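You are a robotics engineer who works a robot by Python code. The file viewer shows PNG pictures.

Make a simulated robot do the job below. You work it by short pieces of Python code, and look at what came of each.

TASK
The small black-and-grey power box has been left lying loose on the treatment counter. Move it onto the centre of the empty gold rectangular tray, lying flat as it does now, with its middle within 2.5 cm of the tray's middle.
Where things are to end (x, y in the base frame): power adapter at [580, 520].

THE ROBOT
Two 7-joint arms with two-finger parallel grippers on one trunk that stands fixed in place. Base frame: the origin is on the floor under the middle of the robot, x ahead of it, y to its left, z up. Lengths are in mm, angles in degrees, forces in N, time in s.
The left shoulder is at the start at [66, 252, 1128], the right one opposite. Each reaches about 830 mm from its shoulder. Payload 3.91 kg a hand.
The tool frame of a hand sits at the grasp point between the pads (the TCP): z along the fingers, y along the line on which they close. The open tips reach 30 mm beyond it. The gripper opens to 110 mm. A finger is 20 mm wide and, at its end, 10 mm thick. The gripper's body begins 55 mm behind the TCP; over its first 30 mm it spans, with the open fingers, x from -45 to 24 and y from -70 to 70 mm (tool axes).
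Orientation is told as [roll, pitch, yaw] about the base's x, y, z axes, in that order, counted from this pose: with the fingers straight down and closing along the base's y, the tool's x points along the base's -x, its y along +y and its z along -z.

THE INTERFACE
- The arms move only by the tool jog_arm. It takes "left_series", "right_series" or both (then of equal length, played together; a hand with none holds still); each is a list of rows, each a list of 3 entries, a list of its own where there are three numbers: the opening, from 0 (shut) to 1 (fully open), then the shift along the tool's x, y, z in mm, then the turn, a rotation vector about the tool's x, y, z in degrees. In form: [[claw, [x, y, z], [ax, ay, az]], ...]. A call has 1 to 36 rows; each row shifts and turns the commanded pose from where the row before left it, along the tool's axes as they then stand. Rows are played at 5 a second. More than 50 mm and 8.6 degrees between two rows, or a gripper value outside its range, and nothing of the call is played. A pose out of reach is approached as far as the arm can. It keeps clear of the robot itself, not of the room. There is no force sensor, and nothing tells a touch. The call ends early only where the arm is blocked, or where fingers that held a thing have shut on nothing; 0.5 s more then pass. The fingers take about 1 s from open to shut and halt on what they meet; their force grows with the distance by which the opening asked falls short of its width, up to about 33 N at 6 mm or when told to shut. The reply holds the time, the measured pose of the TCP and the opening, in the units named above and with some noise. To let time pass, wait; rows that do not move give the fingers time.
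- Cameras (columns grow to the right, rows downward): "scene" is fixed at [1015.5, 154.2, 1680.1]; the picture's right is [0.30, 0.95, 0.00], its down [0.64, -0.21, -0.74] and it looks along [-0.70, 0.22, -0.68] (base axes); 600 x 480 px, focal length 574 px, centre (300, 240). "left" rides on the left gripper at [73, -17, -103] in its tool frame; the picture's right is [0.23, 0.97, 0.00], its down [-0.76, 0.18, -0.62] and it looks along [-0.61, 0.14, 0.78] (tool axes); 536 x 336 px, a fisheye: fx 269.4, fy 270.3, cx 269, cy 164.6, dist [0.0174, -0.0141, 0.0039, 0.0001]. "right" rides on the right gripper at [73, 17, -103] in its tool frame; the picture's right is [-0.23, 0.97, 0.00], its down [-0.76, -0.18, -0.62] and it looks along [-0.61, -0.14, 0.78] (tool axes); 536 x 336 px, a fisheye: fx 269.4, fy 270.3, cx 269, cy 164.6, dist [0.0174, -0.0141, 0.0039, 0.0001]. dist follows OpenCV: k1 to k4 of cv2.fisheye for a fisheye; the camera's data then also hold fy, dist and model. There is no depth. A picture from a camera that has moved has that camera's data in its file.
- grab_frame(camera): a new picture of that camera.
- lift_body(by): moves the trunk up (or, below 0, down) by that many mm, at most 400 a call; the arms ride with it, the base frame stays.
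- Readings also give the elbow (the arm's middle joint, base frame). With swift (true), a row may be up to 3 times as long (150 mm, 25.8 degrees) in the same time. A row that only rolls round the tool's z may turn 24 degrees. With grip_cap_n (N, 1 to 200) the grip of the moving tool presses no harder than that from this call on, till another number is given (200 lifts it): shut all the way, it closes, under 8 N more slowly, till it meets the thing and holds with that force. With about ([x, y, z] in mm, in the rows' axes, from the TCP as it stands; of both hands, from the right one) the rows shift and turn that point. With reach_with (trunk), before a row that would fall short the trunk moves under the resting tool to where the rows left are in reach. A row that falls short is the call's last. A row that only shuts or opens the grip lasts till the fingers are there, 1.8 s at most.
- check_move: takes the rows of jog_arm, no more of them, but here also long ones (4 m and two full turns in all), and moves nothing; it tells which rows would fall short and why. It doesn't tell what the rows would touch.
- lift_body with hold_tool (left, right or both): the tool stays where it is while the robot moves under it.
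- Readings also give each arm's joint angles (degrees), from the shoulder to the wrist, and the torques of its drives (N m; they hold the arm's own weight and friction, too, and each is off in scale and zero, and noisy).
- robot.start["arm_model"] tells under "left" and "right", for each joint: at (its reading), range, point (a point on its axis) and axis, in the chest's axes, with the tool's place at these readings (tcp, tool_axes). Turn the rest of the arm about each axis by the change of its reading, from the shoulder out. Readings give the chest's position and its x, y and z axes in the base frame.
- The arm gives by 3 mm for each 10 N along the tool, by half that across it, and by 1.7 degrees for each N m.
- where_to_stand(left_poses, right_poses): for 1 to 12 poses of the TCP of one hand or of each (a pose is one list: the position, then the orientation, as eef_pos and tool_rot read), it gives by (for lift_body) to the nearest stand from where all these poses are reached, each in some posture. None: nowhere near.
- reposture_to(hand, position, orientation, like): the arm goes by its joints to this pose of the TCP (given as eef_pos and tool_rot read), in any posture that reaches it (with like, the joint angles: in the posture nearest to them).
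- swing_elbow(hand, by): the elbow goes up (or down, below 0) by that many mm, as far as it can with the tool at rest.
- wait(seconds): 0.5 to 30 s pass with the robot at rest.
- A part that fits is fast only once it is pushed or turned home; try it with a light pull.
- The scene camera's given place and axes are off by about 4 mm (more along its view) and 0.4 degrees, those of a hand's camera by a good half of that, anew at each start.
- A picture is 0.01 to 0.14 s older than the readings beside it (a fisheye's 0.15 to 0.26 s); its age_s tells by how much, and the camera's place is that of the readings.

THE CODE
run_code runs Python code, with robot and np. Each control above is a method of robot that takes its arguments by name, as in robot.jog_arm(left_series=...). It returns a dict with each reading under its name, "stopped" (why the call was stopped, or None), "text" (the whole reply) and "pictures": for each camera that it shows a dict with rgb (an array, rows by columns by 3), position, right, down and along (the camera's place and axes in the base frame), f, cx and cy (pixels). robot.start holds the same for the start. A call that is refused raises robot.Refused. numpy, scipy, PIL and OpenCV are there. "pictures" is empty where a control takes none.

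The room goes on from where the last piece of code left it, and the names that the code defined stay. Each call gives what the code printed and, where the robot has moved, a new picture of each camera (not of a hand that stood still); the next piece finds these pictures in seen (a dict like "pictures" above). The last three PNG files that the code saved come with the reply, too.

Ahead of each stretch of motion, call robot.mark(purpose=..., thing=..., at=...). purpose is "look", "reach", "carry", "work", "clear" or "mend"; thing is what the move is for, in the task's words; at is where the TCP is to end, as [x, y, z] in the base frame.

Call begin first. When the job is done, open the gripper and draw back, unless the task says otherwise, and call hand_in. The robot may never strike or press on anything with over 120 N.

Request:
begin()

```text
The code runs in /workdir/runs/start0.
t: 0.0
left_eef_pos: [262.5, 342.7, 1215.9]
left_tool_rot: [0.0, 0.0, 0.0]
left_width: 109.9
left_joint angles: [40.6, 116.8, 32.2, 124.5, -40.0, 106.9, -132.7]
left_joint torques: [3.82, 9.3, 4.36, -4.69, 0.06, 0.07, 0.03]
left_elbow: [53.8, 542.7, 1293.7]
right_eef_pos: [432.1, 16.9, 1152.1]
right_tool_rot: [0.0, 0.0, 0.1]
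right_width: 110.0
right_joint angles: [137.4, 8.3, -76.5, 87.9, -70.2, 106.2, -95.2]
right_joint torques: [18.94, 1.93, 7.68, -1.81, -0.13, -0.04, -0.15]
right_elbow: [374.7, -273.6, 1249.4]
trunk travel left (down, up): [-392.0, 122.0]
chest position: [48.7, 0.9, 1136.7]
chest axes: [[0.8867, 0.0002, -0.4624], [-0.0002, 1.0, 0.0], [0.4624, 0.0001, 0.8867]]
at 0 s; pictures: scene, right, left
```

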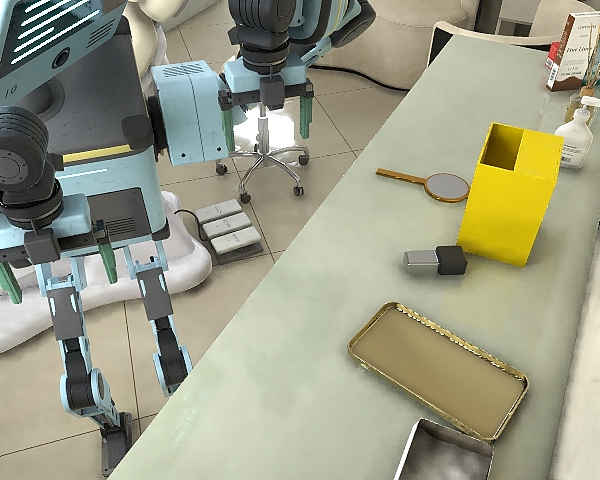

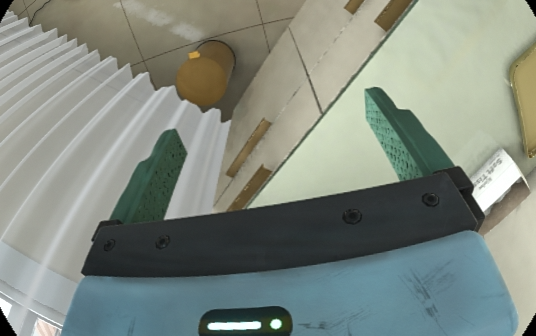

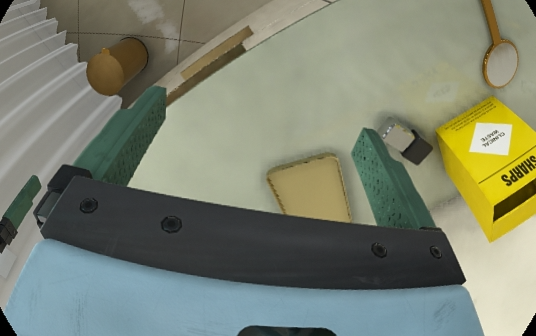

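```python
import cv2
from PIL import Image
S=robot.start
print(S.keys())
for k,p in S['pictures'].items():
    print(k,{a:b for a,b in p.items() if a!='rgb'})
print(S['arm_model'])
def crop(p,box,s,name):
    im=Image.fromarray(p['rgb']).crop(box); im=im.resize((im.width*s,im.height*s),Image.BICUBIC); im.save(name)
crop(S['pictures']['scene'],(390,225,490,295),10,'a.png')
crop(S['pictures']['left'],(360,100,460,180),10,'b.png')
crop(S['pictures']['scene'],(335,285,545,455),5,'c.png')
```

```text
dict_keys(['stopped', 'text', 't', 'left_eef_pos', 'left_tool_rot', 'left_width', 'left_joint angles', 'left_joint torques', 'left_elbow', 'right_eef_pos', 'right_tool_rot', 'right_width', 'right_joint angles', 'right_joint torques', 'right_elbow', 'trunk travel left (down, up)', 'chest position', 'chest axes', 'pictures', 'arm_model'])
scene {'position': array([1015.5,  154.2, 1680.1]), 'right': array([0.3041, 0.9526, 0.    ]), 'down': array([ 0.6439, -0.2055, -0.737 ]), 'along': array([-0.7021,  0.2241, -0.6759]), 'f': 574.0, 'cx': 300.0, 'cy': 240.0, 'age_s': 0.103}
right {'position': array([ 357.3,   34.7, 1257.1]), 'right': array([0.2258, 0.9742, 0.0019]), 'down': array([ 0.7615, -0.1778,  0.6234]), 'along': array([ 0.6076, -0.1393, -0.782 ]), 'f': 269.4, 'cx': 269.0, 'cy': 164.6, 'fy': 270.3, 'dist': array([ 0.0174, -0.0141,  0.0039,  0.0001]), 'model': 'fisheye', 'age_s': 0.207}
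left {'position': array([ 188.1,  326.3, 1317.5]), 'right': array([-2.279e-01,  9.737e-01,  3.000e-04]), 'down': array([0.762 , 0.1781, 0.6226]), 'along': array([ 0.6061,  0.1422, -0.7826]), 'f': 269.4, 'cx': 269.0, 'cy': 164.6, 'fy': 270.3, 'dist': array([ 0.0174, -0.0141,  0.0039,  0.0001]), 'model': 'fisheye', 'age_s': 0.169}
{'left': {'at': [40.6, 116.85, 32.2, 124.47, -40.0, 106.88, -132.67], 'range': [[-66.0, 170.0], [-23.0, 147.0], [-147.0, 147.0], [2.0, 144.0], [-164.0, 164.0], [-115.0, 115.0], [-172.0, 172.0]], 'point': [[20.0, 182.0, 0.0], [20.0, 252.0, 0.0], [-9.3, 341.1, 34.2], [-67.8, 541.7, 141.5], [-26.1, 490.5, 220.2], [66.1, 343.6, 336.7], [91.5, 343.6, 287.9]], 'axis': [[0.0, -1.0, 0.0], [0.7593, 0.0, 0.6508], [0.2939, -0.8922, -0.3429], [0.8959, 0.3822, -0.2265], [-0.441, 0.7034, -0.5575], [0.6518, 0.678, 0.3398], [-0.4624, 0.0001, 0.8867]], 'slides': [False, False, False, False, False, False, False], 'tcp': [153.9, 343.6, 168.2], 'tool_axes': [[-0.8867, -0.0004, -0.4624], [-0.0003, 1.0, -0.0002], [0.4624, -0.0001, -0.8867]]}, 'right': {'at': [137.38, 8.29, -76.54, 87.91, -70.2, 106.17, -95.21], 'range': [[-66.0, 170.0], [-23.0, 147.0], [-147.0, 147.0], [2.0, 144.0], [-164.0, 164.0], [-115.0, 115.0], [-172.0, 172.0]], 'point': [[20.0, -182.0, 0.0], [20.0, -252.0, 0.0], [86.9, -266.4, 72.7], [240.7, -271.1, 250.2], [255.8, -182.4, 299.9], [244.9, 17.4, 359.9], [270.4, 17.4, 311.2]], 'axis': [[0.0, -1.0, 0.0], [0.7359, 0.0, -0.6771], [0.67, -0.1441, 0.7282], [-0.7384, -0.2303, 0.6338], [-0.0519, 0.9565, 0.2871], [-0.8828, 0.0905, -0.461], [0.4629, 0.0, -0.8864]], 'slides': [False, False, False, False, False, False, False], 'tcp': [332.9, 17.4, 191.5], 'tool_axes': [[-0.8864, -0.0003, -0.4629], [-0.0003, 1.0, -0.0001], [0.4629, 0.0, -0.8864]]}}
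at 0 s; pictures: a.png, b.png, c.png
```

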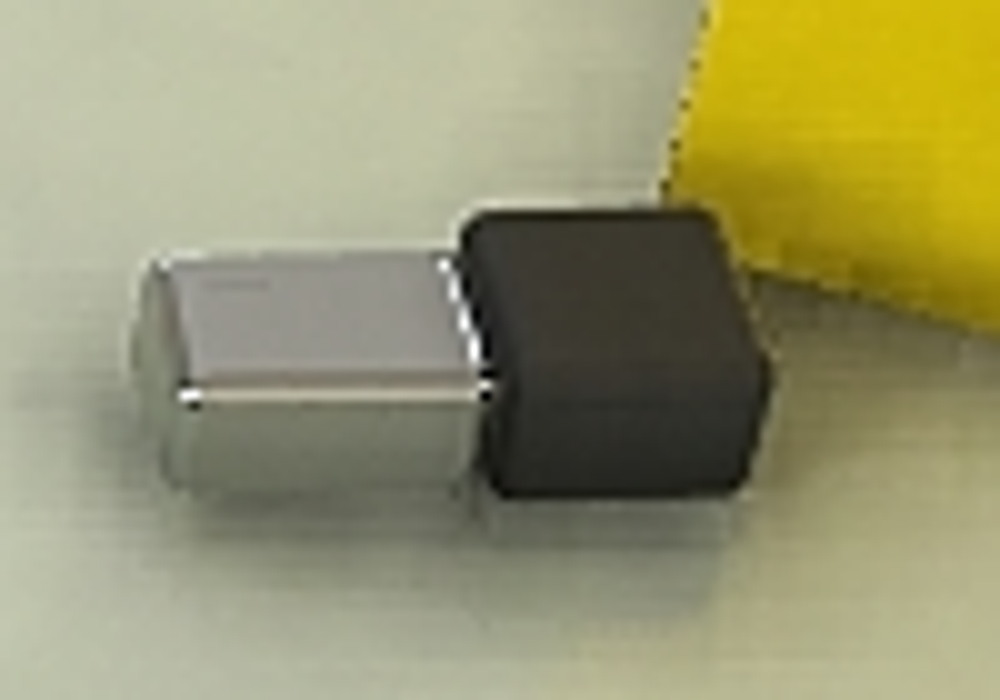

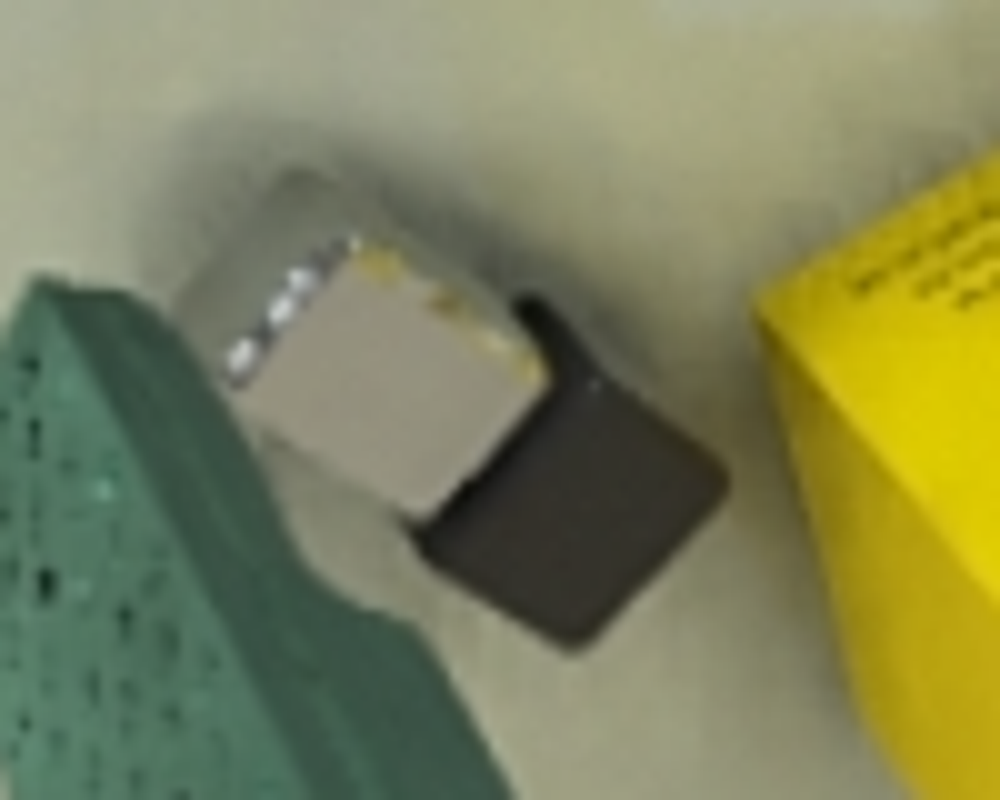

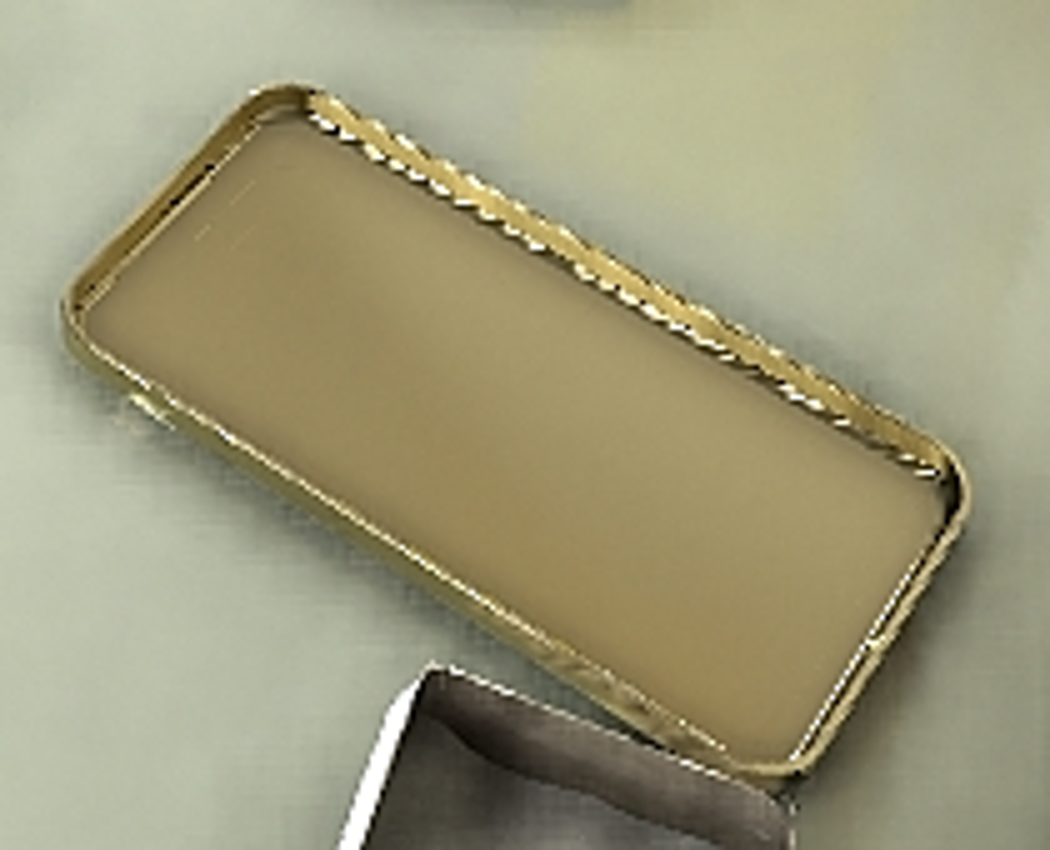

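```python
def ray(p,u,v):
    if p.get('model')=='fisheye':
        K=np.array([[p['f'],0,p['cx']],[0,p['fy'],p['cy']],[0,0,1.]])
        x,y=cv2.fisheye.undistortPoints(np.array([[[u,v]]],float),K,np.array(p['dist'],float))[0,0]
    else: x,y=(u-p['cx'])/p['f'],(v-p['cy'])/p['f']
    d=x*np.array(p['right'])+y*np.array(p['down'])+np.array(p['along'])
    return np.array(p['position'],float),d/np.linalg.norm(d)
def proj(p,X):
    X=np.atleast_2d(np.array(X,float))-p['position']
    c=np.stack([X@p['right'],X@p['down'],X@p['along']],1)
    if p.get('model')=='fisheye':
        r=np.hypot(c[:,0],c[:,1]);th=np.arctan2(r,c[:,2]);k=p['dist']
        td=th*(1+k[0]*th**2+k[1]*th**4+k[2]*th**6+k[3]*th**8)
        return np.stack([p['cx']+p['f']*td*c[:,0]/r,p['cy']+p['fy']*td*c[:,1]/r],1)
    return np.stack([p['cx']+p['f']*c[:,0]/c[:,2],p['cy']+p['f']*c[:,1]/c[:,2]],1)
def tri(*rs):
    A=np.zeros((3,3));b=np.zeros(3)
    for o,d in rs:
        M=np.eye(3)-np.outer(d,d);A+=M;b+=M@o
    X=np.linalg.solve(A,b)
    return X,[np.linalg.norm(np.cross(X-o,d)) for o,d in rs]
def onz(p,u,v,z):
    o,d=ray(p,u,v);return o+d*(z-o[2])/d[2]
np.set_printoptions(precision=1,suppress=True)
sc=S['pictures']['scene'];L0=S['pictures']['left']
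f=lambda q,o,s:(o[0]+q[0]/s-.5,o[1]+q[1]/s-.5)
for n,a,b in [('g1',(160,262),(355,245)),('g2',(190,398),(230,385)),('g3',(447,262),(550,385)),('g4',(485,388),(425,520)),('b3',(715,210),(730,480)),('b4',(772,365),(580,655)),('b1',(475,212),(595,385))]:
    print(n,tri(ray(sc,*f(a,(390,225),10)),ray(L0,*f(b,(360,100),10))))
print('mirror',tri(ray(sc,447,186),ray(L0,501,64)))
crop(sc,(440,105,590,285),6,'a.png')
crop(L0,(416,80,536,255),6,'b.png')
crop(L0,(250,135,370,235),8,'c.png')
```

```text
g1 (array([340.8, 576.9, 948.1]), [np.float64(2.6329631545873515), np.float64(2.632963154587515)])
g2 (array([373.2, 568. , 946.3]), [np.float64(2.979183991354616), np.float64(2.979183991354769)])
g3 (array([355.7, 628.9, 947.5]), [np.float64(3.4967826306817527), np.float64(3.496782630681958)])
g4 (array([388.4, 619.1, 948.2]), [np.float64(3.130152987517919), np.float64(3.130152987517944)])
b3 (array([362.2, 679. , 951. ]), [np.float64(2.0125759838458124), np.float64(2.012575983845434)])
b4 (array([404.8, 666. , 954.7]), [np.float64(2.2460857815282904), np.float64(2.246085781528437)])
b1 (array([350.8, 635.2, 953. ]), [np.float64(2.2610149429028237), np.float64(2.2610149429027686)])
mirror (array([159.7, 764.4, 924. ]), [np.float64(2.114921782127398), np.float64(2.1149217821275093)])
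at 0 s; pictures: a.png, b.png, c.png
```

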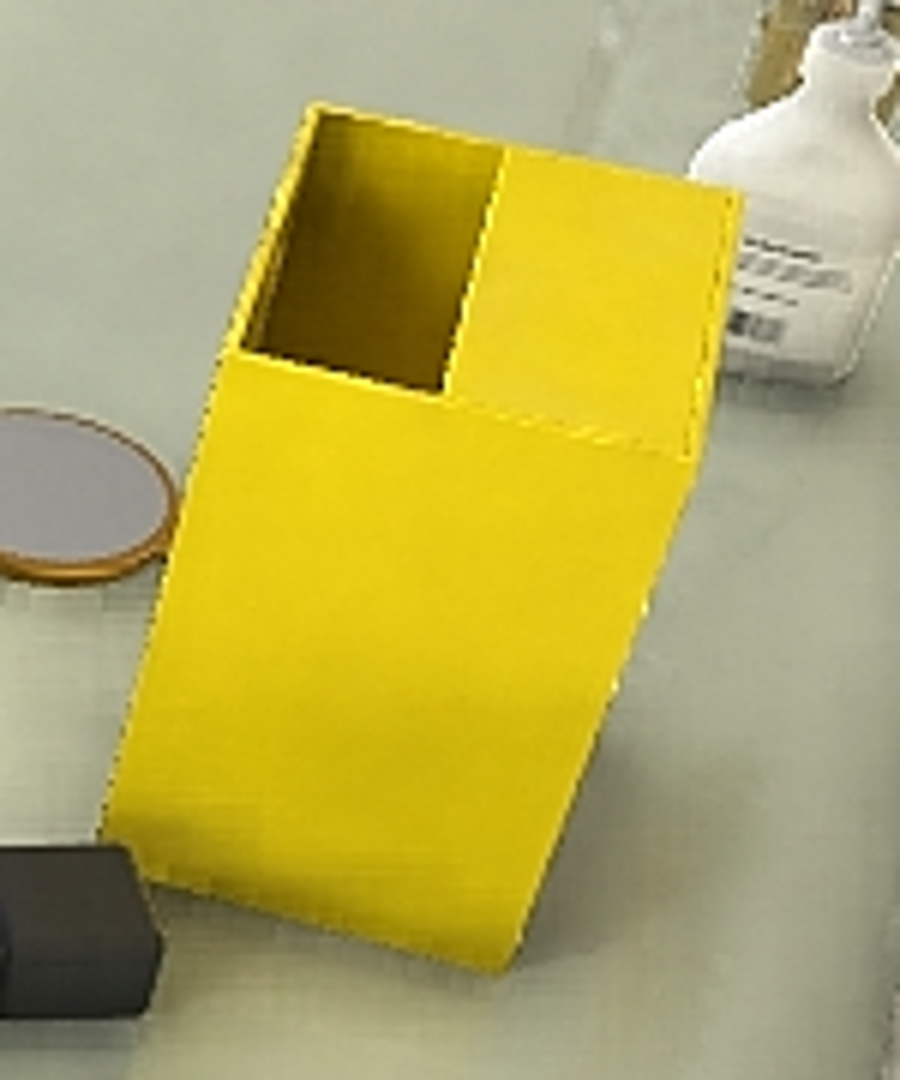

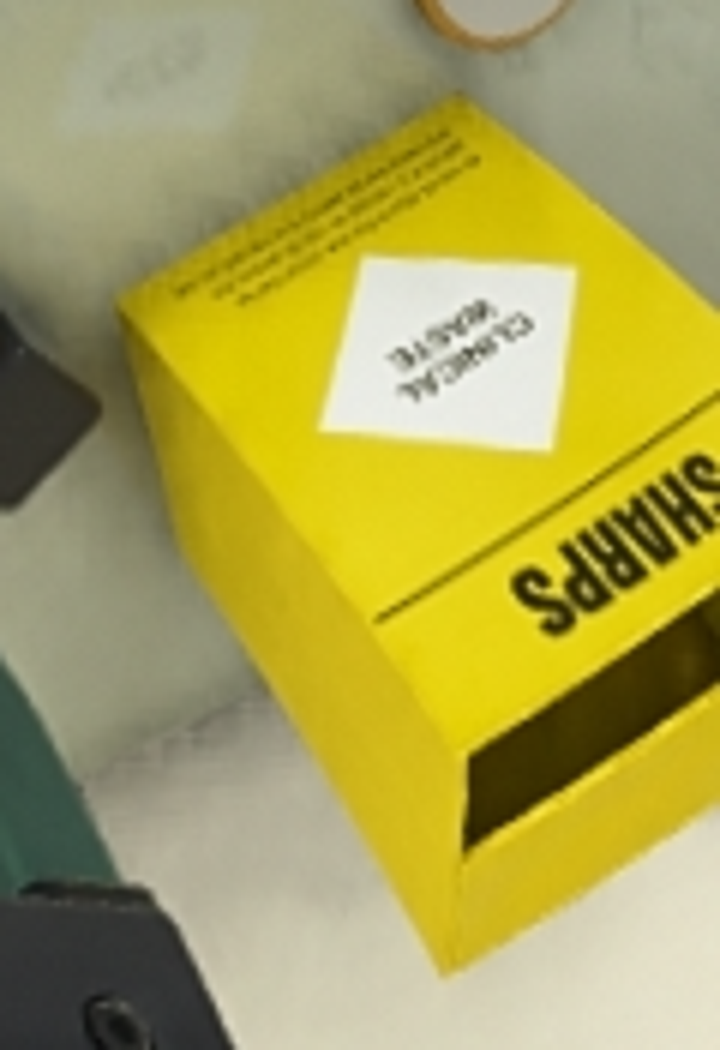

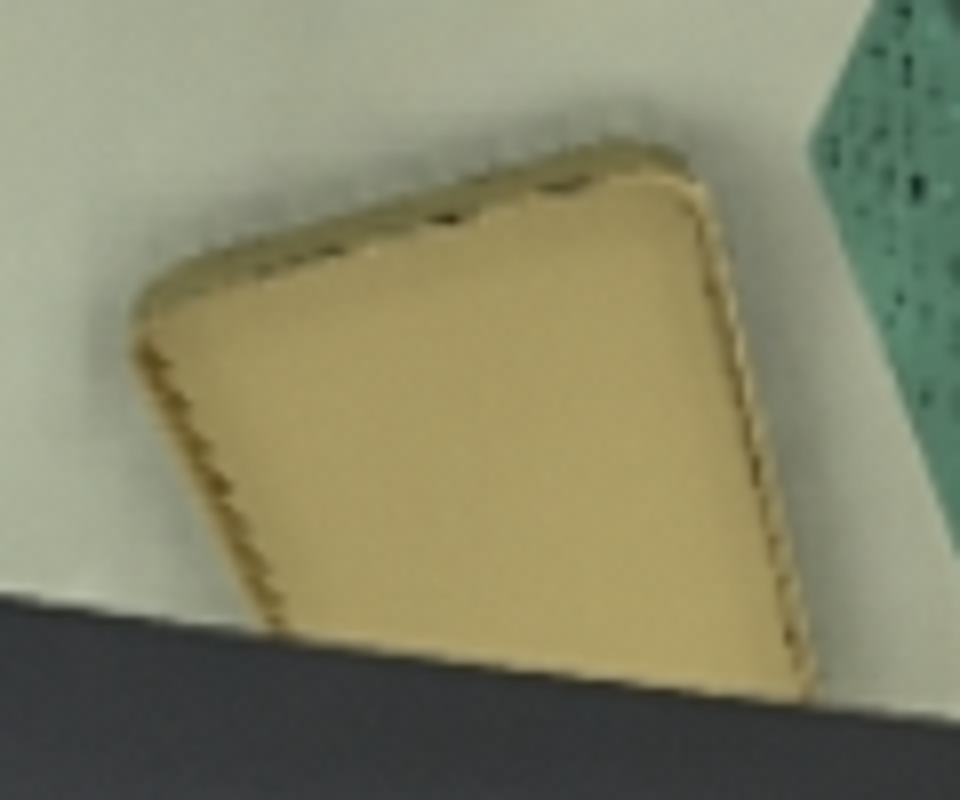

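```python
for n,a,b in [('top near',(222,352),(465,755)),('top far',(700,465),(450,980)),('bot near',(92,868),(118,305)),('bot far',(507,975),(185,560))]:
    print(n,tri(ray(sc,*f(a,(440,105),6)),ray(L0,*f(b,(416,80),6))))
for z in (910,915,920,925):
    print(z)
    print(' sharps bottom L',onz(L0,*f((118,305),(416,80),6),z),onz(L0,*f((460,92),(416,80),6),z),'sc',onz(sc,*f((507,975),(440,105),6),z))
    print(' box bottom sc',[onz(sc,*f(q,(390,225),10),z) for q in [(175,490),(500,498),(740,497)]], 'L',[onz(L0,*f(q,(360,100),10),z) for q in [(305,170),(525,292)]])
for z in (925,935):
    T=np.array([onz(sc,*f(q,(335,285),5),z) for q in [(280,65),(45,325),(790,800),(985,475)]])
    print(T,T.mean(0))
print([onz(sc,*f(q,(440,105),6),1100) for q in [(310,102),(745,192),(222,352),(700,465)]])
```

```text
top near (array([ 337.4,  687.2, 1121.5]), [np.float64(4.702156134433999), np.float64(4.702156134433525)])
top far (array([ 422. ,  784.9, 1120.5]), [np.float64(5.222660089679545), np.float64(5.222660089679791)])
bot near (array([339.1, 687. , 920.8]), [np.float64(4.351596929171147), np.float64(4.351596929170925)])
bot far (array([423.9, 783.3, 924.3]), [np.float64(4.410404409358614), np.float64(4.410404409358717)])
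910
 sharps bottom L [343.7 702.8 910. ] [224.1 801.6 910. ] sc [416.  789.5 910. ]
 box bottom sc [array([364.4, 571.6, 910. ]), array([384.7, 628.4, 910. ]), array([398.1, 671.2, 910. ])] L [array([345.6, 588.7, 910. ]), array([355.9, 647.4, 910. ])]
915
 sharps bottom L [341.8 698.2 915. ] [223.6 795.8 915. ] sc [419.9 785.4 915. ]
 box bottom sc [array([368.6, 568.9, 915. ]), array([388.8, 625.3, 915. ]), array([402.1, 667.8, 915. ])] L [array([343.7, 585.5, 915. ]), array([353.9, 643.4, 915. ])]
920
 sharps bottom L [339.9 693.6 920. ] [223.2 789.9 920. ] sc [423.8 781.2 920. ]
 box bottom sc [array([372.8, 566.2, 920. ]), array([392.9, 622.3, 920. ]), array([406.1, 664.4, 920. ])] L [array([341.7, 582.2, 920. ]), array([351.8, 639.5, 920. ])]
925
 sharps bottom L [338. 689. 925.] [222.8 784.1 925. ] sc [427.7 777.1 925. ]
 box bottom sc [array([377.1, 563.5, 925. ]), array([397. , 619.2, 925. ]), array([410.1, 661.1, 925. ])] L [array([339.8, 579. , 925. ]), array([349.7, 635.5, 925. ])]
[[421.6 510.4 925. ]
 [501.1 392.  925. ]
 [717.2 532.7 925. ]
 [642.  647.3 925. ]] [570.5 520.6 925. ]
[[429.5 505.7 935. ]
 [507.9 388.8 935. ]
 [721.2 527.6 935. ]
 [646.9 640.8 935. ]] [576.4 515.7 935. ]
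[array([ 202.8,  800.8, 1100. ]), array([ 290.6,  900.7, 1100. ]), array([ 317.3,  701.4, 1100. ]), array([ 406.4,  800.4, 1100. ])]
at 0 s; pictures: none, as the robot has not moved
```

```python
from scipy.spatial.transform import Rotation as Rot, Slerp
R0=np.diag([-1.,1,-1])
def Rof(rpy): return Rot.from_euler('xyz',rpy,degrees=True).as_matrix()@R0
def rpyof(R): return Rot.from_matrix(R@R0.T).as_euler('xyz',degrees=True)
def Rg(yaw,tilt): return Rof([0,-tilt,yaw])
def rows_from(p0,Ra,poses):
    rows=[];p=np.array(p0,float);R=Ra
    for g,q,Q in poses:
        rows.append([float(g),(R.T@(q-p)).tolist(),Rot.from_matrix(R.T@Q).as_rotvec(degrees=True).tolist()]);p=q;R=Q
    return rows
def ease(n,r=2.5):
    w=np.array([min(1,(i+1)/r,(n-i)/r) for i in range(n)]);return np.cumsum(w)/w.sum()
def bez(P,s):
    P=[np.array(x,float) for x in P]
    while len(P)>1:P=[a*(1-s)+b*s for a,b in zip(P,P[1:])]
    return P[0]
def path(P,Ra,Rb,g0,g1,n,r=2.5):
    ss=np.linspace(0,1,400);C=np.array([bez(P,s) for s in ss]);l=np.r_[0,np.cumsum(np.linalg.norm(np.diff(C,axis=0),axis=1))];l/=l[-1]
    sl=Slerp([0,1],Rot.from_matrix([Ra,Rb]))
    return [(g0+(g1-g0)*e,bez(P,np.interp(e,l,ss)),sl(min(e,1)).as_matrix()) for e in ease(n,r)]
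yaw=74.;ax=np.array([np.cos(np.radians(yaw)),np.sin(np.radians(yaw)),0])
RG=Rg(yaw,20);print(RG.round(2).tolist())
G=np.array([370,622,957.])+5*ax
PRE=G-90*RG[:,2];print(G,PRE)
p0=np.array(S['left_eef_pos']);Ra=Rof(S['left_tool_rot'])
ps=path([p0,PRE-110*RG[:,2],PRE],Ra,RG,1,0.72,12)
rows=rows_from(p0,Ra,ps)
for r,q in zip(rows,ps):print(q[1],round(np.linalg.norm(r[1]),1),round(np.linalg.norm(r[2]),1))
ext=ps+[(0.72,G,RG),(0.72,G+[0,-20,70],RG),(0.72,np.array([580,525,1030.]),RG),(0.72,np.array([580,525,960.]),RG)]
print(robot.check_move(left_series=rows_from(p0,Ra,ext))['text'])
crop(sc,(200,0,380,170),6,'a.png')
crop(sc,(0,130,150,320),6,'b.png')
```

```text
[[-0.26, -0.96, 0.09], [-0.9, 0.28, 0.33], [-0.34, 0.0, -0.94]]
[371.4 626.8 957. ] [ 362.9  597.2 1041.6]
[ 267.2  354.1 1212.1] 12.9 2.9
[ 276.5  376.7 1204.2] 25.7 5.9
[ 288.   404.8 1193.6] 32.2 7.3
[ 299.3  432.6 1181.9] 32.2 7.3
[ 310.4  459.9 1169.1] 32.2 7.3
[ 321.2  486.7 1154.8] 32.2 7.3
[ 331.5  512.6 1138.8] 32.2 7.3
[ 341.1  537.3 1120.6] 32.2 7.3
[ 349.9  560.1 1099.7] 32.2 7.3
[ 357.1  579.9 1075.4] 32.1 7.3
[ 361.4  592.4 1053.4] 25.7 5.9
[ 362.9  597.2 1041.6] 12.9 2.9
every row is in reach
at 0 s; pictures: scene, a.png, b.png
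```

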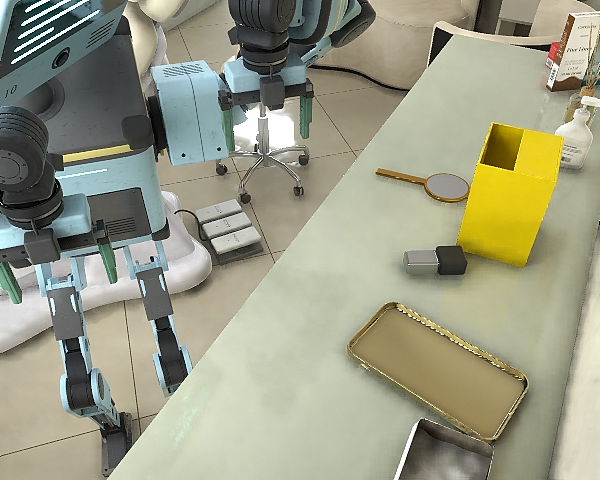

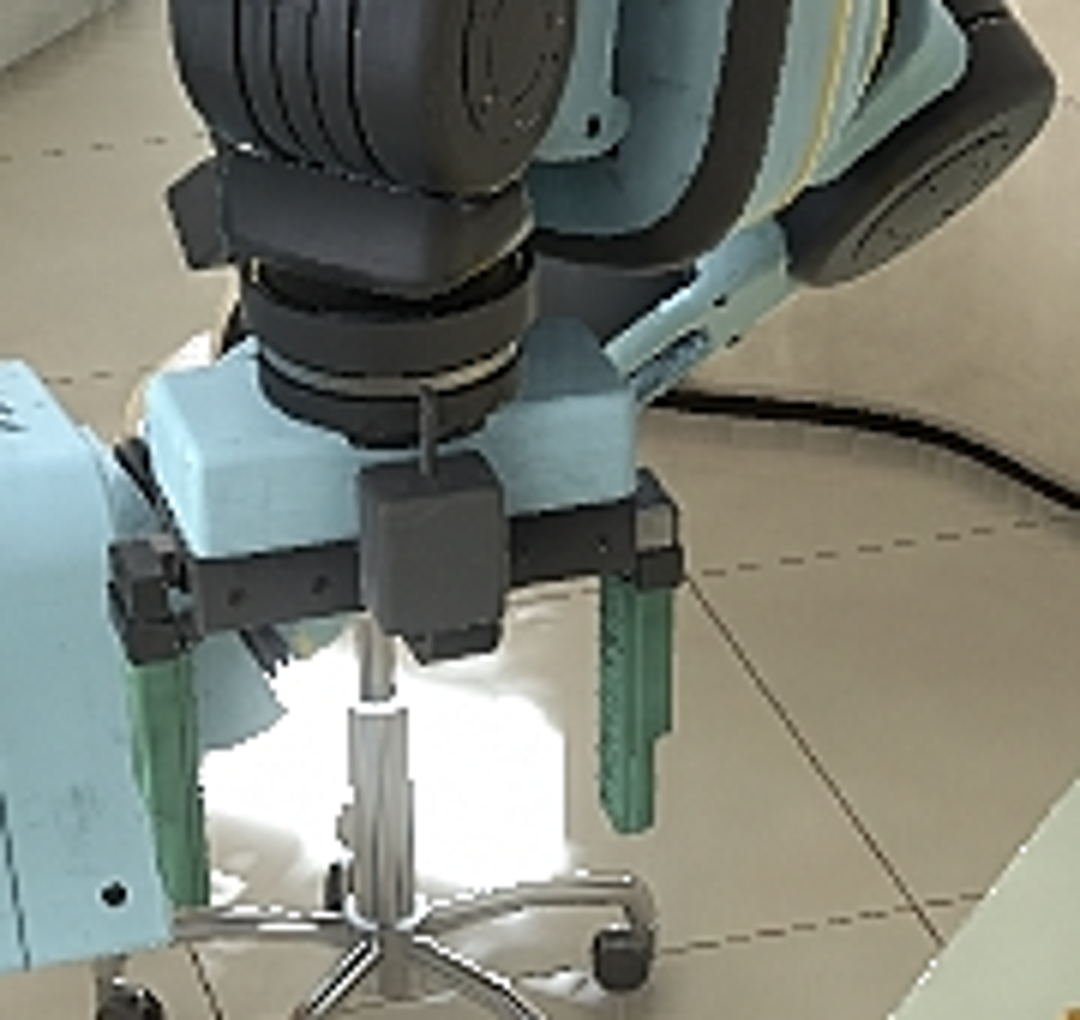

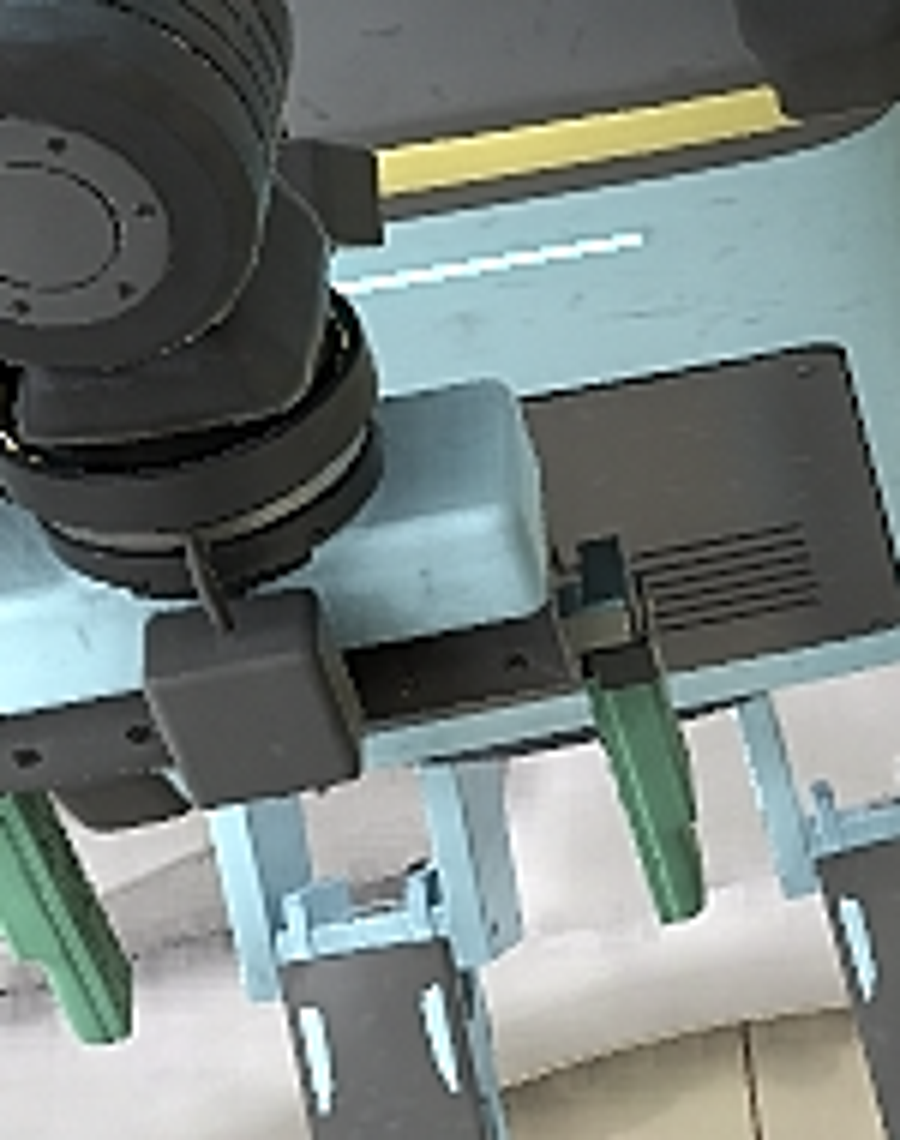

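```python
robot.mark(purpose="reach",thing="power box",at=G.tolist())
r=robot.jog_arm(left_series=rows);print(r['text'])
cmd=PRE.copy()
```

```text
t: 2.9
left_eef_pos: [362.5, 597.2, 1040.5]
left_tool_rot: [-0.3, -20.2, 73.9]
left_width: 79.1
left_joint angles: [53.1, 113.6, -27.1, 112.3, -90.5, 81.0, -92.7]
left_joint torques: [5.91, 13.64, 7.05, -2.61, -0.36, 0.02, -0.05]
left_elbow: [37.2, 561.1, 1248.1]
right_eef_pos: [432.1, 16.9, 1152.2]
right_tool_rot: [0.0, 0.0, 0.1]
right_width: 110.0
right_joint angles: [137.4, 8.3, -76.5, 87.9, -70.2, 106.2, -95.2]
right_joint torques: [18.59, 1.59, 7.44, -1.85, -0.11, -0.05, -0.15]
right_elbow: [374.7, -273.6, 1249.4]
left joints allow a turn about the tool's z of: [80.0, -260.0]
trunk travel left (down, up): [-392.0, 122.0]
chest position: [48.7, 0.8, 1136.6]
chest axes: [[0.8866, 0.0, -0.4624], [0.0, 1.0, 0.0001], [0.4624, -0.0001, 0.8866]]
at 3 s; pictures: scene, left
```

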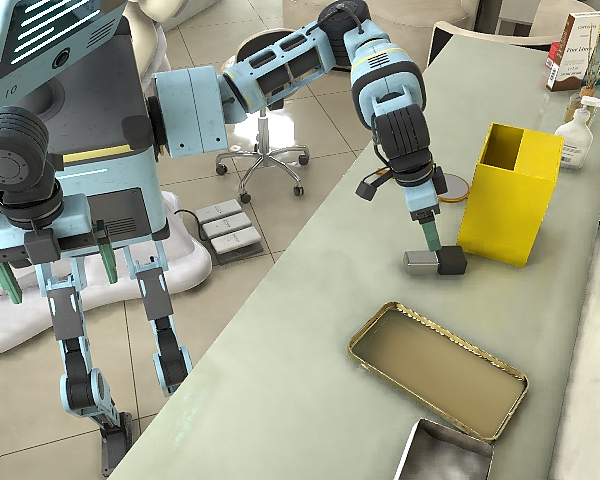

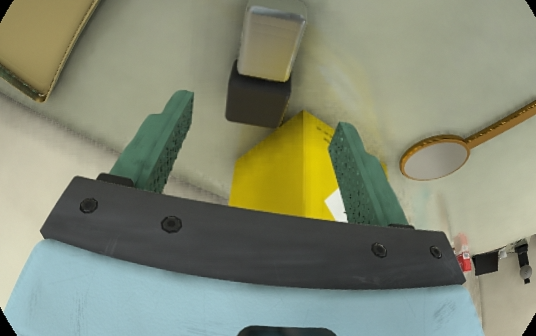

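```python
L1=seen['left'];sc1=seen['scene']
crop(L1,(160,0,370,150),6,'a.png')
crop(sc1,(380,170,500,290),8,'b.png')
pts=[(340.8,576.9,948.1),(373.2,568,946.3),(355.7,628.9,947.5),(388.4,619.1,948.2),(362.2,679,951),(404.8,666,954.7),(339,688,920)]
print((proj(L1,pts)+.5-[160,0])*6)
P=np.array(r['left_eef_pos']);Rm=Rof(r['left_tool_rot'])
tips=[P+Rm@np.array([x,y,30]) for y in(-39.5,39.5) for x in(-7,7)]
print((proj(L1,tips)+.5-[160,0])*6)
print((proj(sc1,[P+Rm@np.array([x,-49.5,30]) for x in(-7,7)])+.5-[380,170])*8)
```

```text
[[914.3 107.8]
 [609.   28.8]
 [782.6 463.2]
 [522.2 407.3]
 [741.1 735.5]
 [446.8 691.9]
 [890.4 635.1]]
[[ 229.4  710.5]
 [ 243.5  577.5]
 [1021.3  867.2]
 [1071.3  750. ]]
[[506.7 620.3]
 [441.3 638.1]]
at 3 s; pictures: a.png, b.png
```

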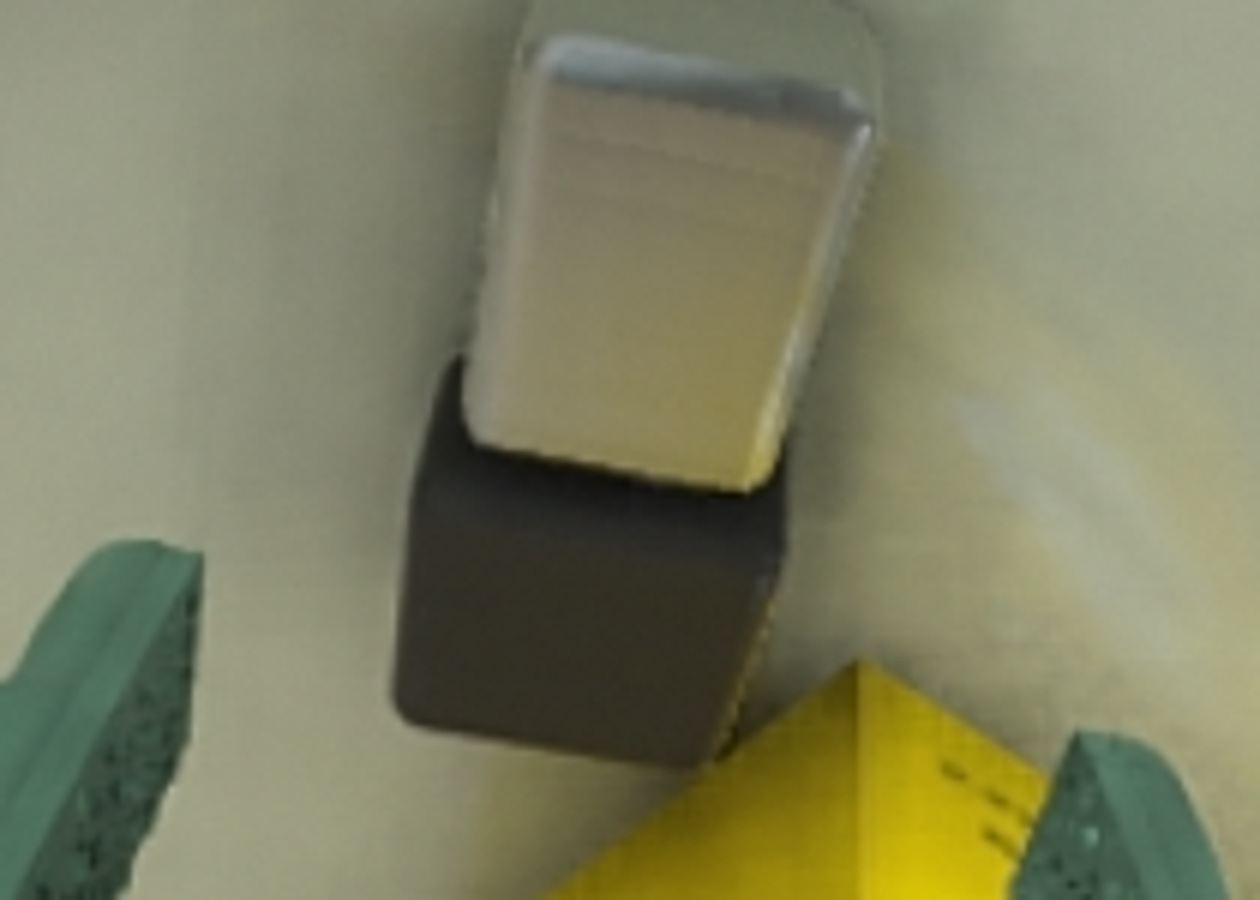

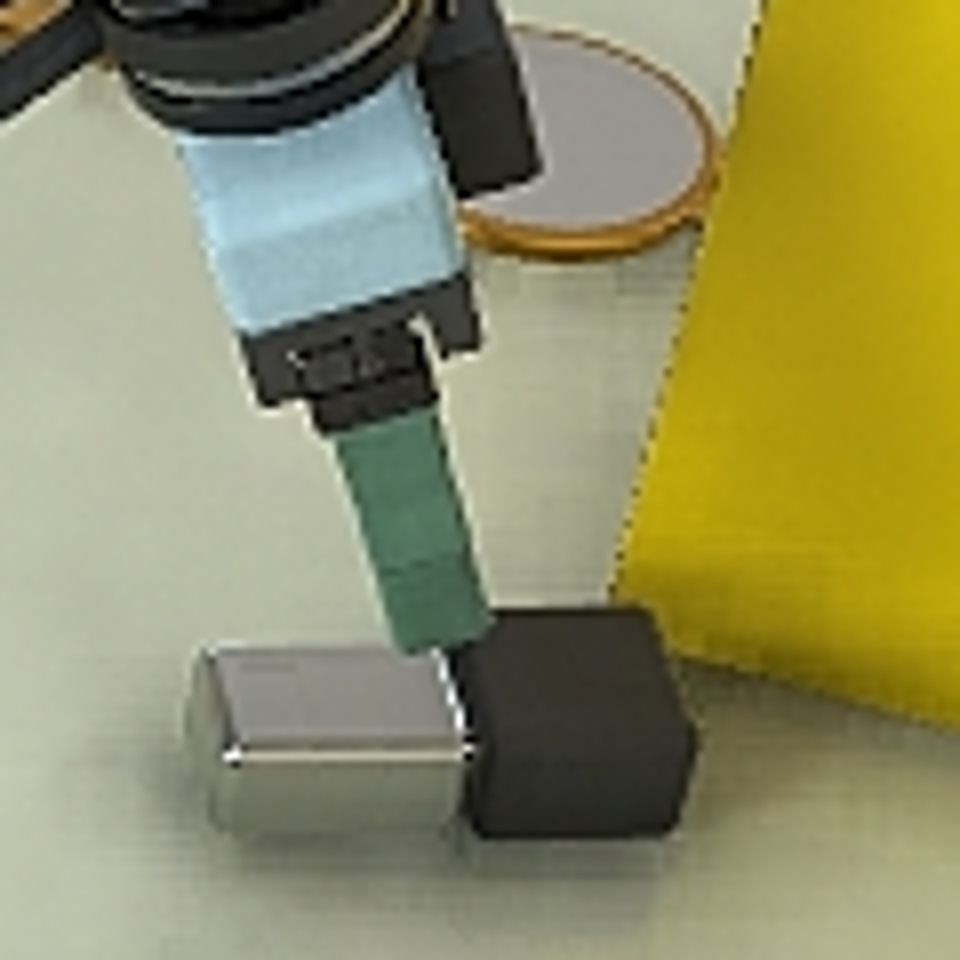

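```python
from scipy.optimize import least_squares
def adj(p,d):
    B=np.array([p['right'],p['down'],p['along']]).T
    B2=B@Rot.from_rotvec(d[3:],degrees=True).as_matrix()
    q=dict(p);q['position']=p['position']+B@d[:3];q['right'],q['down'],q['along']=B2.T;return q
A=lambda q:f(q,(390,225),10);B_=lambda q:f(q,(360,100),10);C=lambda q:f(q,(160,0),6)
A2=lambda q:f(q,(440,105),6);B2=lambda q:f(q,(416,80),6)
obs={'g1':(A((160,262)),B_((355,245)),C((865,115))),'g2':(A((190,398)),B_((230,385)),C((540,50))),
'g3':(A((447,262)),B_((550,385)),C((765,485))),'g4':(A((485,388)),B_((425,520)),C((478,435))),
'b3':(A((715,210)),B_((730,480)),C((712,768))),'b4':(A((772,365)),B_((580,655)),C((395,720))),
'sb':(None,B2((118,305)),C((860,660))),'st':(A2((222,352)),B2((465,755)),None),'sf':(A2((700,465)),B2((450,980)),None),
'sbf':(A2((507,975)),B2((185,560)),(236.5,159)),'mir':((447,185.5),(501,64),(435.5,159))}
cams=[sc,L0,L1]
X0=np.array([tri(*[ray(c,*o) for c,o in zip(cams,v) if o is not None])[0] for v in obs.values()])
pr=np.array(S['right_eef_pos'])
known=[(0,P+Rm@[0,-49,30],f((447,643),(380,170),8)),(0,p0+R0@[-9,60,30],f((630,830),(200,0),6)),
(0,pr+R0@[-9,60,30],f((680,922),(0,130),6)),(0,pr+R0@[-9,-60,30],f((105,1043),(0,130),6)),
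(2,P+Rm@[9,-39.5,30],C((203,553))),(2,P+Rm@[9,39.5,30],C((1080,732)))]
def res(x):
    cs=[adj(sc,x[:6]),adj(L0,x[6:12]),adj(L1,x[6:12])];X=x[12:].reshape(-1,3);o=[]
    for Xi,v in zip(X,obs.values()):
        for c,u,s in zip(cs,v,(.7,.8,1.5)):
            if u is not None:o+=list((proj(c,Xi)[0]-u)/s)
    for i,Xi,u in known:o+=list((proj(cs[i],Xi)[0]-u)/(1 if i==0 else 2))
    return np.r_[o,x[:6]/[4,4,6,.4,.4,.4],x[6:12]/[2.3,2.3,3,.25,.25,.25]]
sol=least_squares(res,np.r_[np.zeros(12),X0.ravel()]);x=sol.x
print(x[:12],sol.cost,sol.fun)
sd=np.sqrt(np.diag(np.linalg.inv(sol.jac.T@sol.jac)))
XX=dict(zip(obs,x[12:].reshape(-1,3)))
ac=np.array([ax[1],-ax[0],0])
for (k,v),s in zip(XX.items(),sd[12:].reshape(-1,3)):print(k,v,s,round((v-G)@ax,1),round((v-G)@ac,1))
scA=adj(sc,x[:6]);L1A=adj(L1,x[6:12]);L0A=adj(L0,x[6:12]);dsc=x[:6];dL=x[6:12]
for z in (930,935,940):
    T=np.array([onz(scA,*f(q,(335,285),5),z) for q in [(280,65),(45,325),(790,800),(985,475)]]);print(T.mean(0))
```

```text
[ 1.  -2.8 -8.1 -0.1  0.2 -0.3  2.3 -0.7  3.9 -0.2 -0.1  0.4] 15.268819080981334 [-0.   0.3 -0.4  0.3  0.4  0.3  0.6  0.1 -0.6  1.   1.  -0.4  0.2 -0.7
  0.1 -0.9 -1.  -0.2  0.3 -0.2 -0.   0.3  0.2 -0.4 -0.3  0.2  1.1  0.5
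 -0.2 -0.7 -0.3  0.6  0.3  1.2  0.9 -0.2  0.1  0.1  0.  -0.1  0.3 -0.6
 -0.7 -0.3  0.2 -0.5 -0.7 -0.4 -0.   0.1 -0.3 -1.2 -0.8  1.1 -0.5  1.2
  0.8  0.1  0.3  0.7 -0.3 -0.4  0.1 -0.2 -0.5  0.1  0.1  0.1  0.5  0.
 -1.1 -0.6  0.3 -0.7 -1.4 -0.2  0.4 -0.7  1.  -0.3  1.3 -0.7 -0.4  1.5]
g1 [343.6 579.5 950.4] [0.9 1.4 2.3] -53.2 -13.7
g2 [376.7 570.9 949.1] [0.9 1.3 2.1] -52.3 20.5
g3 [357.  632.4 949.4] [1.  1.8 2.2] 1.4 -15.4
g4 [391.1 622.4 950.6] [1.  1.6 2.1] 1.2 20.2
b3 [364.8 682.6 954.1] [1.1 2.  2.2] 51.8 -21.7
b4 [408.5 668.7 958. ] [1.1 1.8 2. ] 50.6 24.1
sb [342.2 691.7 923.7] [1.5 5.4 5.5] 54.3 -45.9
st [ 339.8  690.  1123.6] [1.3 1.9 1.7] 52.1 -47.7
sf [ 425.2  788.1 1122.7] [1.6 2.3 1.9] 169.8 7.3
sbf [426.6 787.3 925.1] [1.4 2.5 2.4] 169.5 8.8
mir [163.8 766.6 928.1] [2.1 3.  2.9] 77.1 -238.1
[574.6 525.2 930. ]
[577.6 522.8 935. ]
[580.5 520.3 940. ]
at 3 s; pictures: none, as the robot has not moved
```

```python
MID=G+2.2*ac-1*ax
GR=G+2.2*ac+9*ax;GR[2]=960.5
robot.mark(purpose="reach",thing="power box",at=GR.tolist())
ps=path([cmd,GR],RG,RG,.72,.72,6)+[(0,GR,RG)]
r=robot.jog_arm(left_series=rows_from(cmd,RG,ps));cmd=GR.copy();print(GR,r['text'])
```

```text
[376.  634.9 960.5] t: 5.3
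left_eef_pos: [369.6, 631.9, 989.0]
left_tool_rot: [2.7, -21.6, 73.4]
left_width: 45.5
left_joint angles: [48.0, 107.9, -29.6, 105.7, -97.8, 78.0, -94.7]
left_joint torques: [-7.39, -5.82, -7.6, 2.21, 3.21, -3.54, 0.42]
left_elbow: [61.4, 574.2, 1221.4]
right_eef_pos: [428.3, 13.6, 1154.8]
right_tool_rot: [0.2, -0.2, 0.0]
right_width: 110.0
right_joint angles: [137.3, 8.3, -76.6, 87.9, -70.2, 106.1, -95.2]
right_joint torques: [19.17, 1.44, 7.5, -1.72, -0.13, -0.07, -0.14]
right_elbow: [374.7, -273.6, 1249.4]
left joints allow a turn about the tool's z of: [70.0, -260.0]
trunk travel left (down, up): [-392.0, 122.0]
chest position: [44.2, -3.7, 1137.8]
chest axes: [[0.8881, 0.0019, -0.4596], [0.0, 1.0, 0.0042], [0.4596, -0.0037, 0.8881]]
at 6 s; pictures: scene, right, left
```

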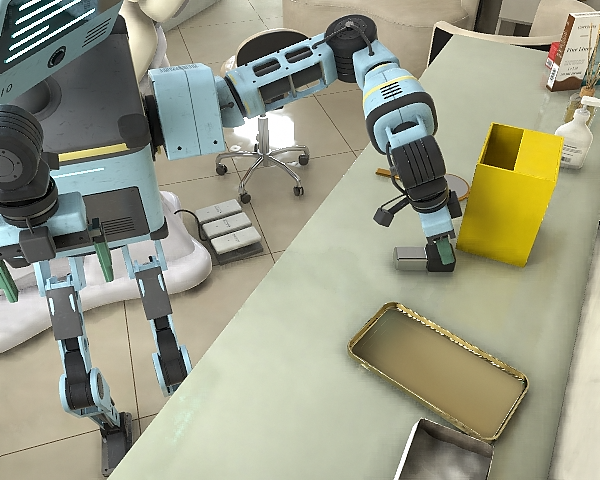

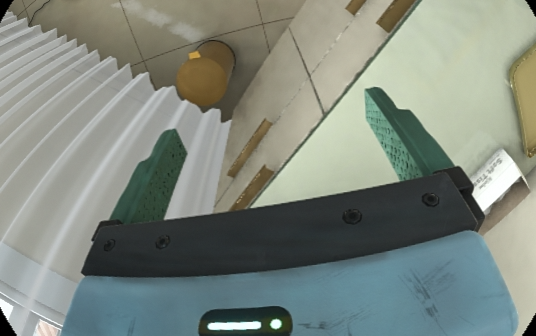

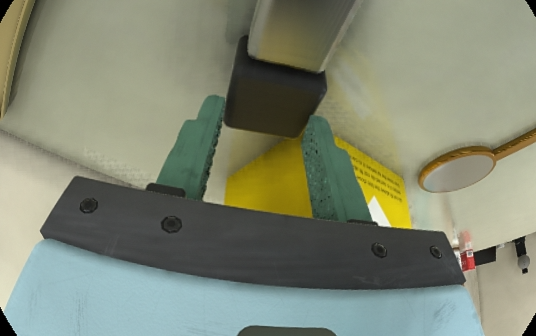

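```python
print(r['stopped'])
L2=seen['left'];sc2=seen['scene']
crop(L2,(160,0,400,230),5,'a.png')
crop(sc2,(370,170,500,290),8,'b.png')
P2=np.array(r['left_eef_pos']);Rm2=Rof(r['left_tool_rot'])
print([P2+Rm2@np.array([x,y,30]) for y in(-22.7,22.7) for x in(-9,9)])
print(L2['position'],L2['age_s'])
```

```text
None
[array([395.6, 644.8, 963.5]), array([390.8, 628.8, 956.8]), array([351.9, 657. , 965.4]), array([347.2, 641. , 958.8])]
[ 361.6  525.4 1057.6] 0.194
at 6 s; pictures: a.png, b.png
```

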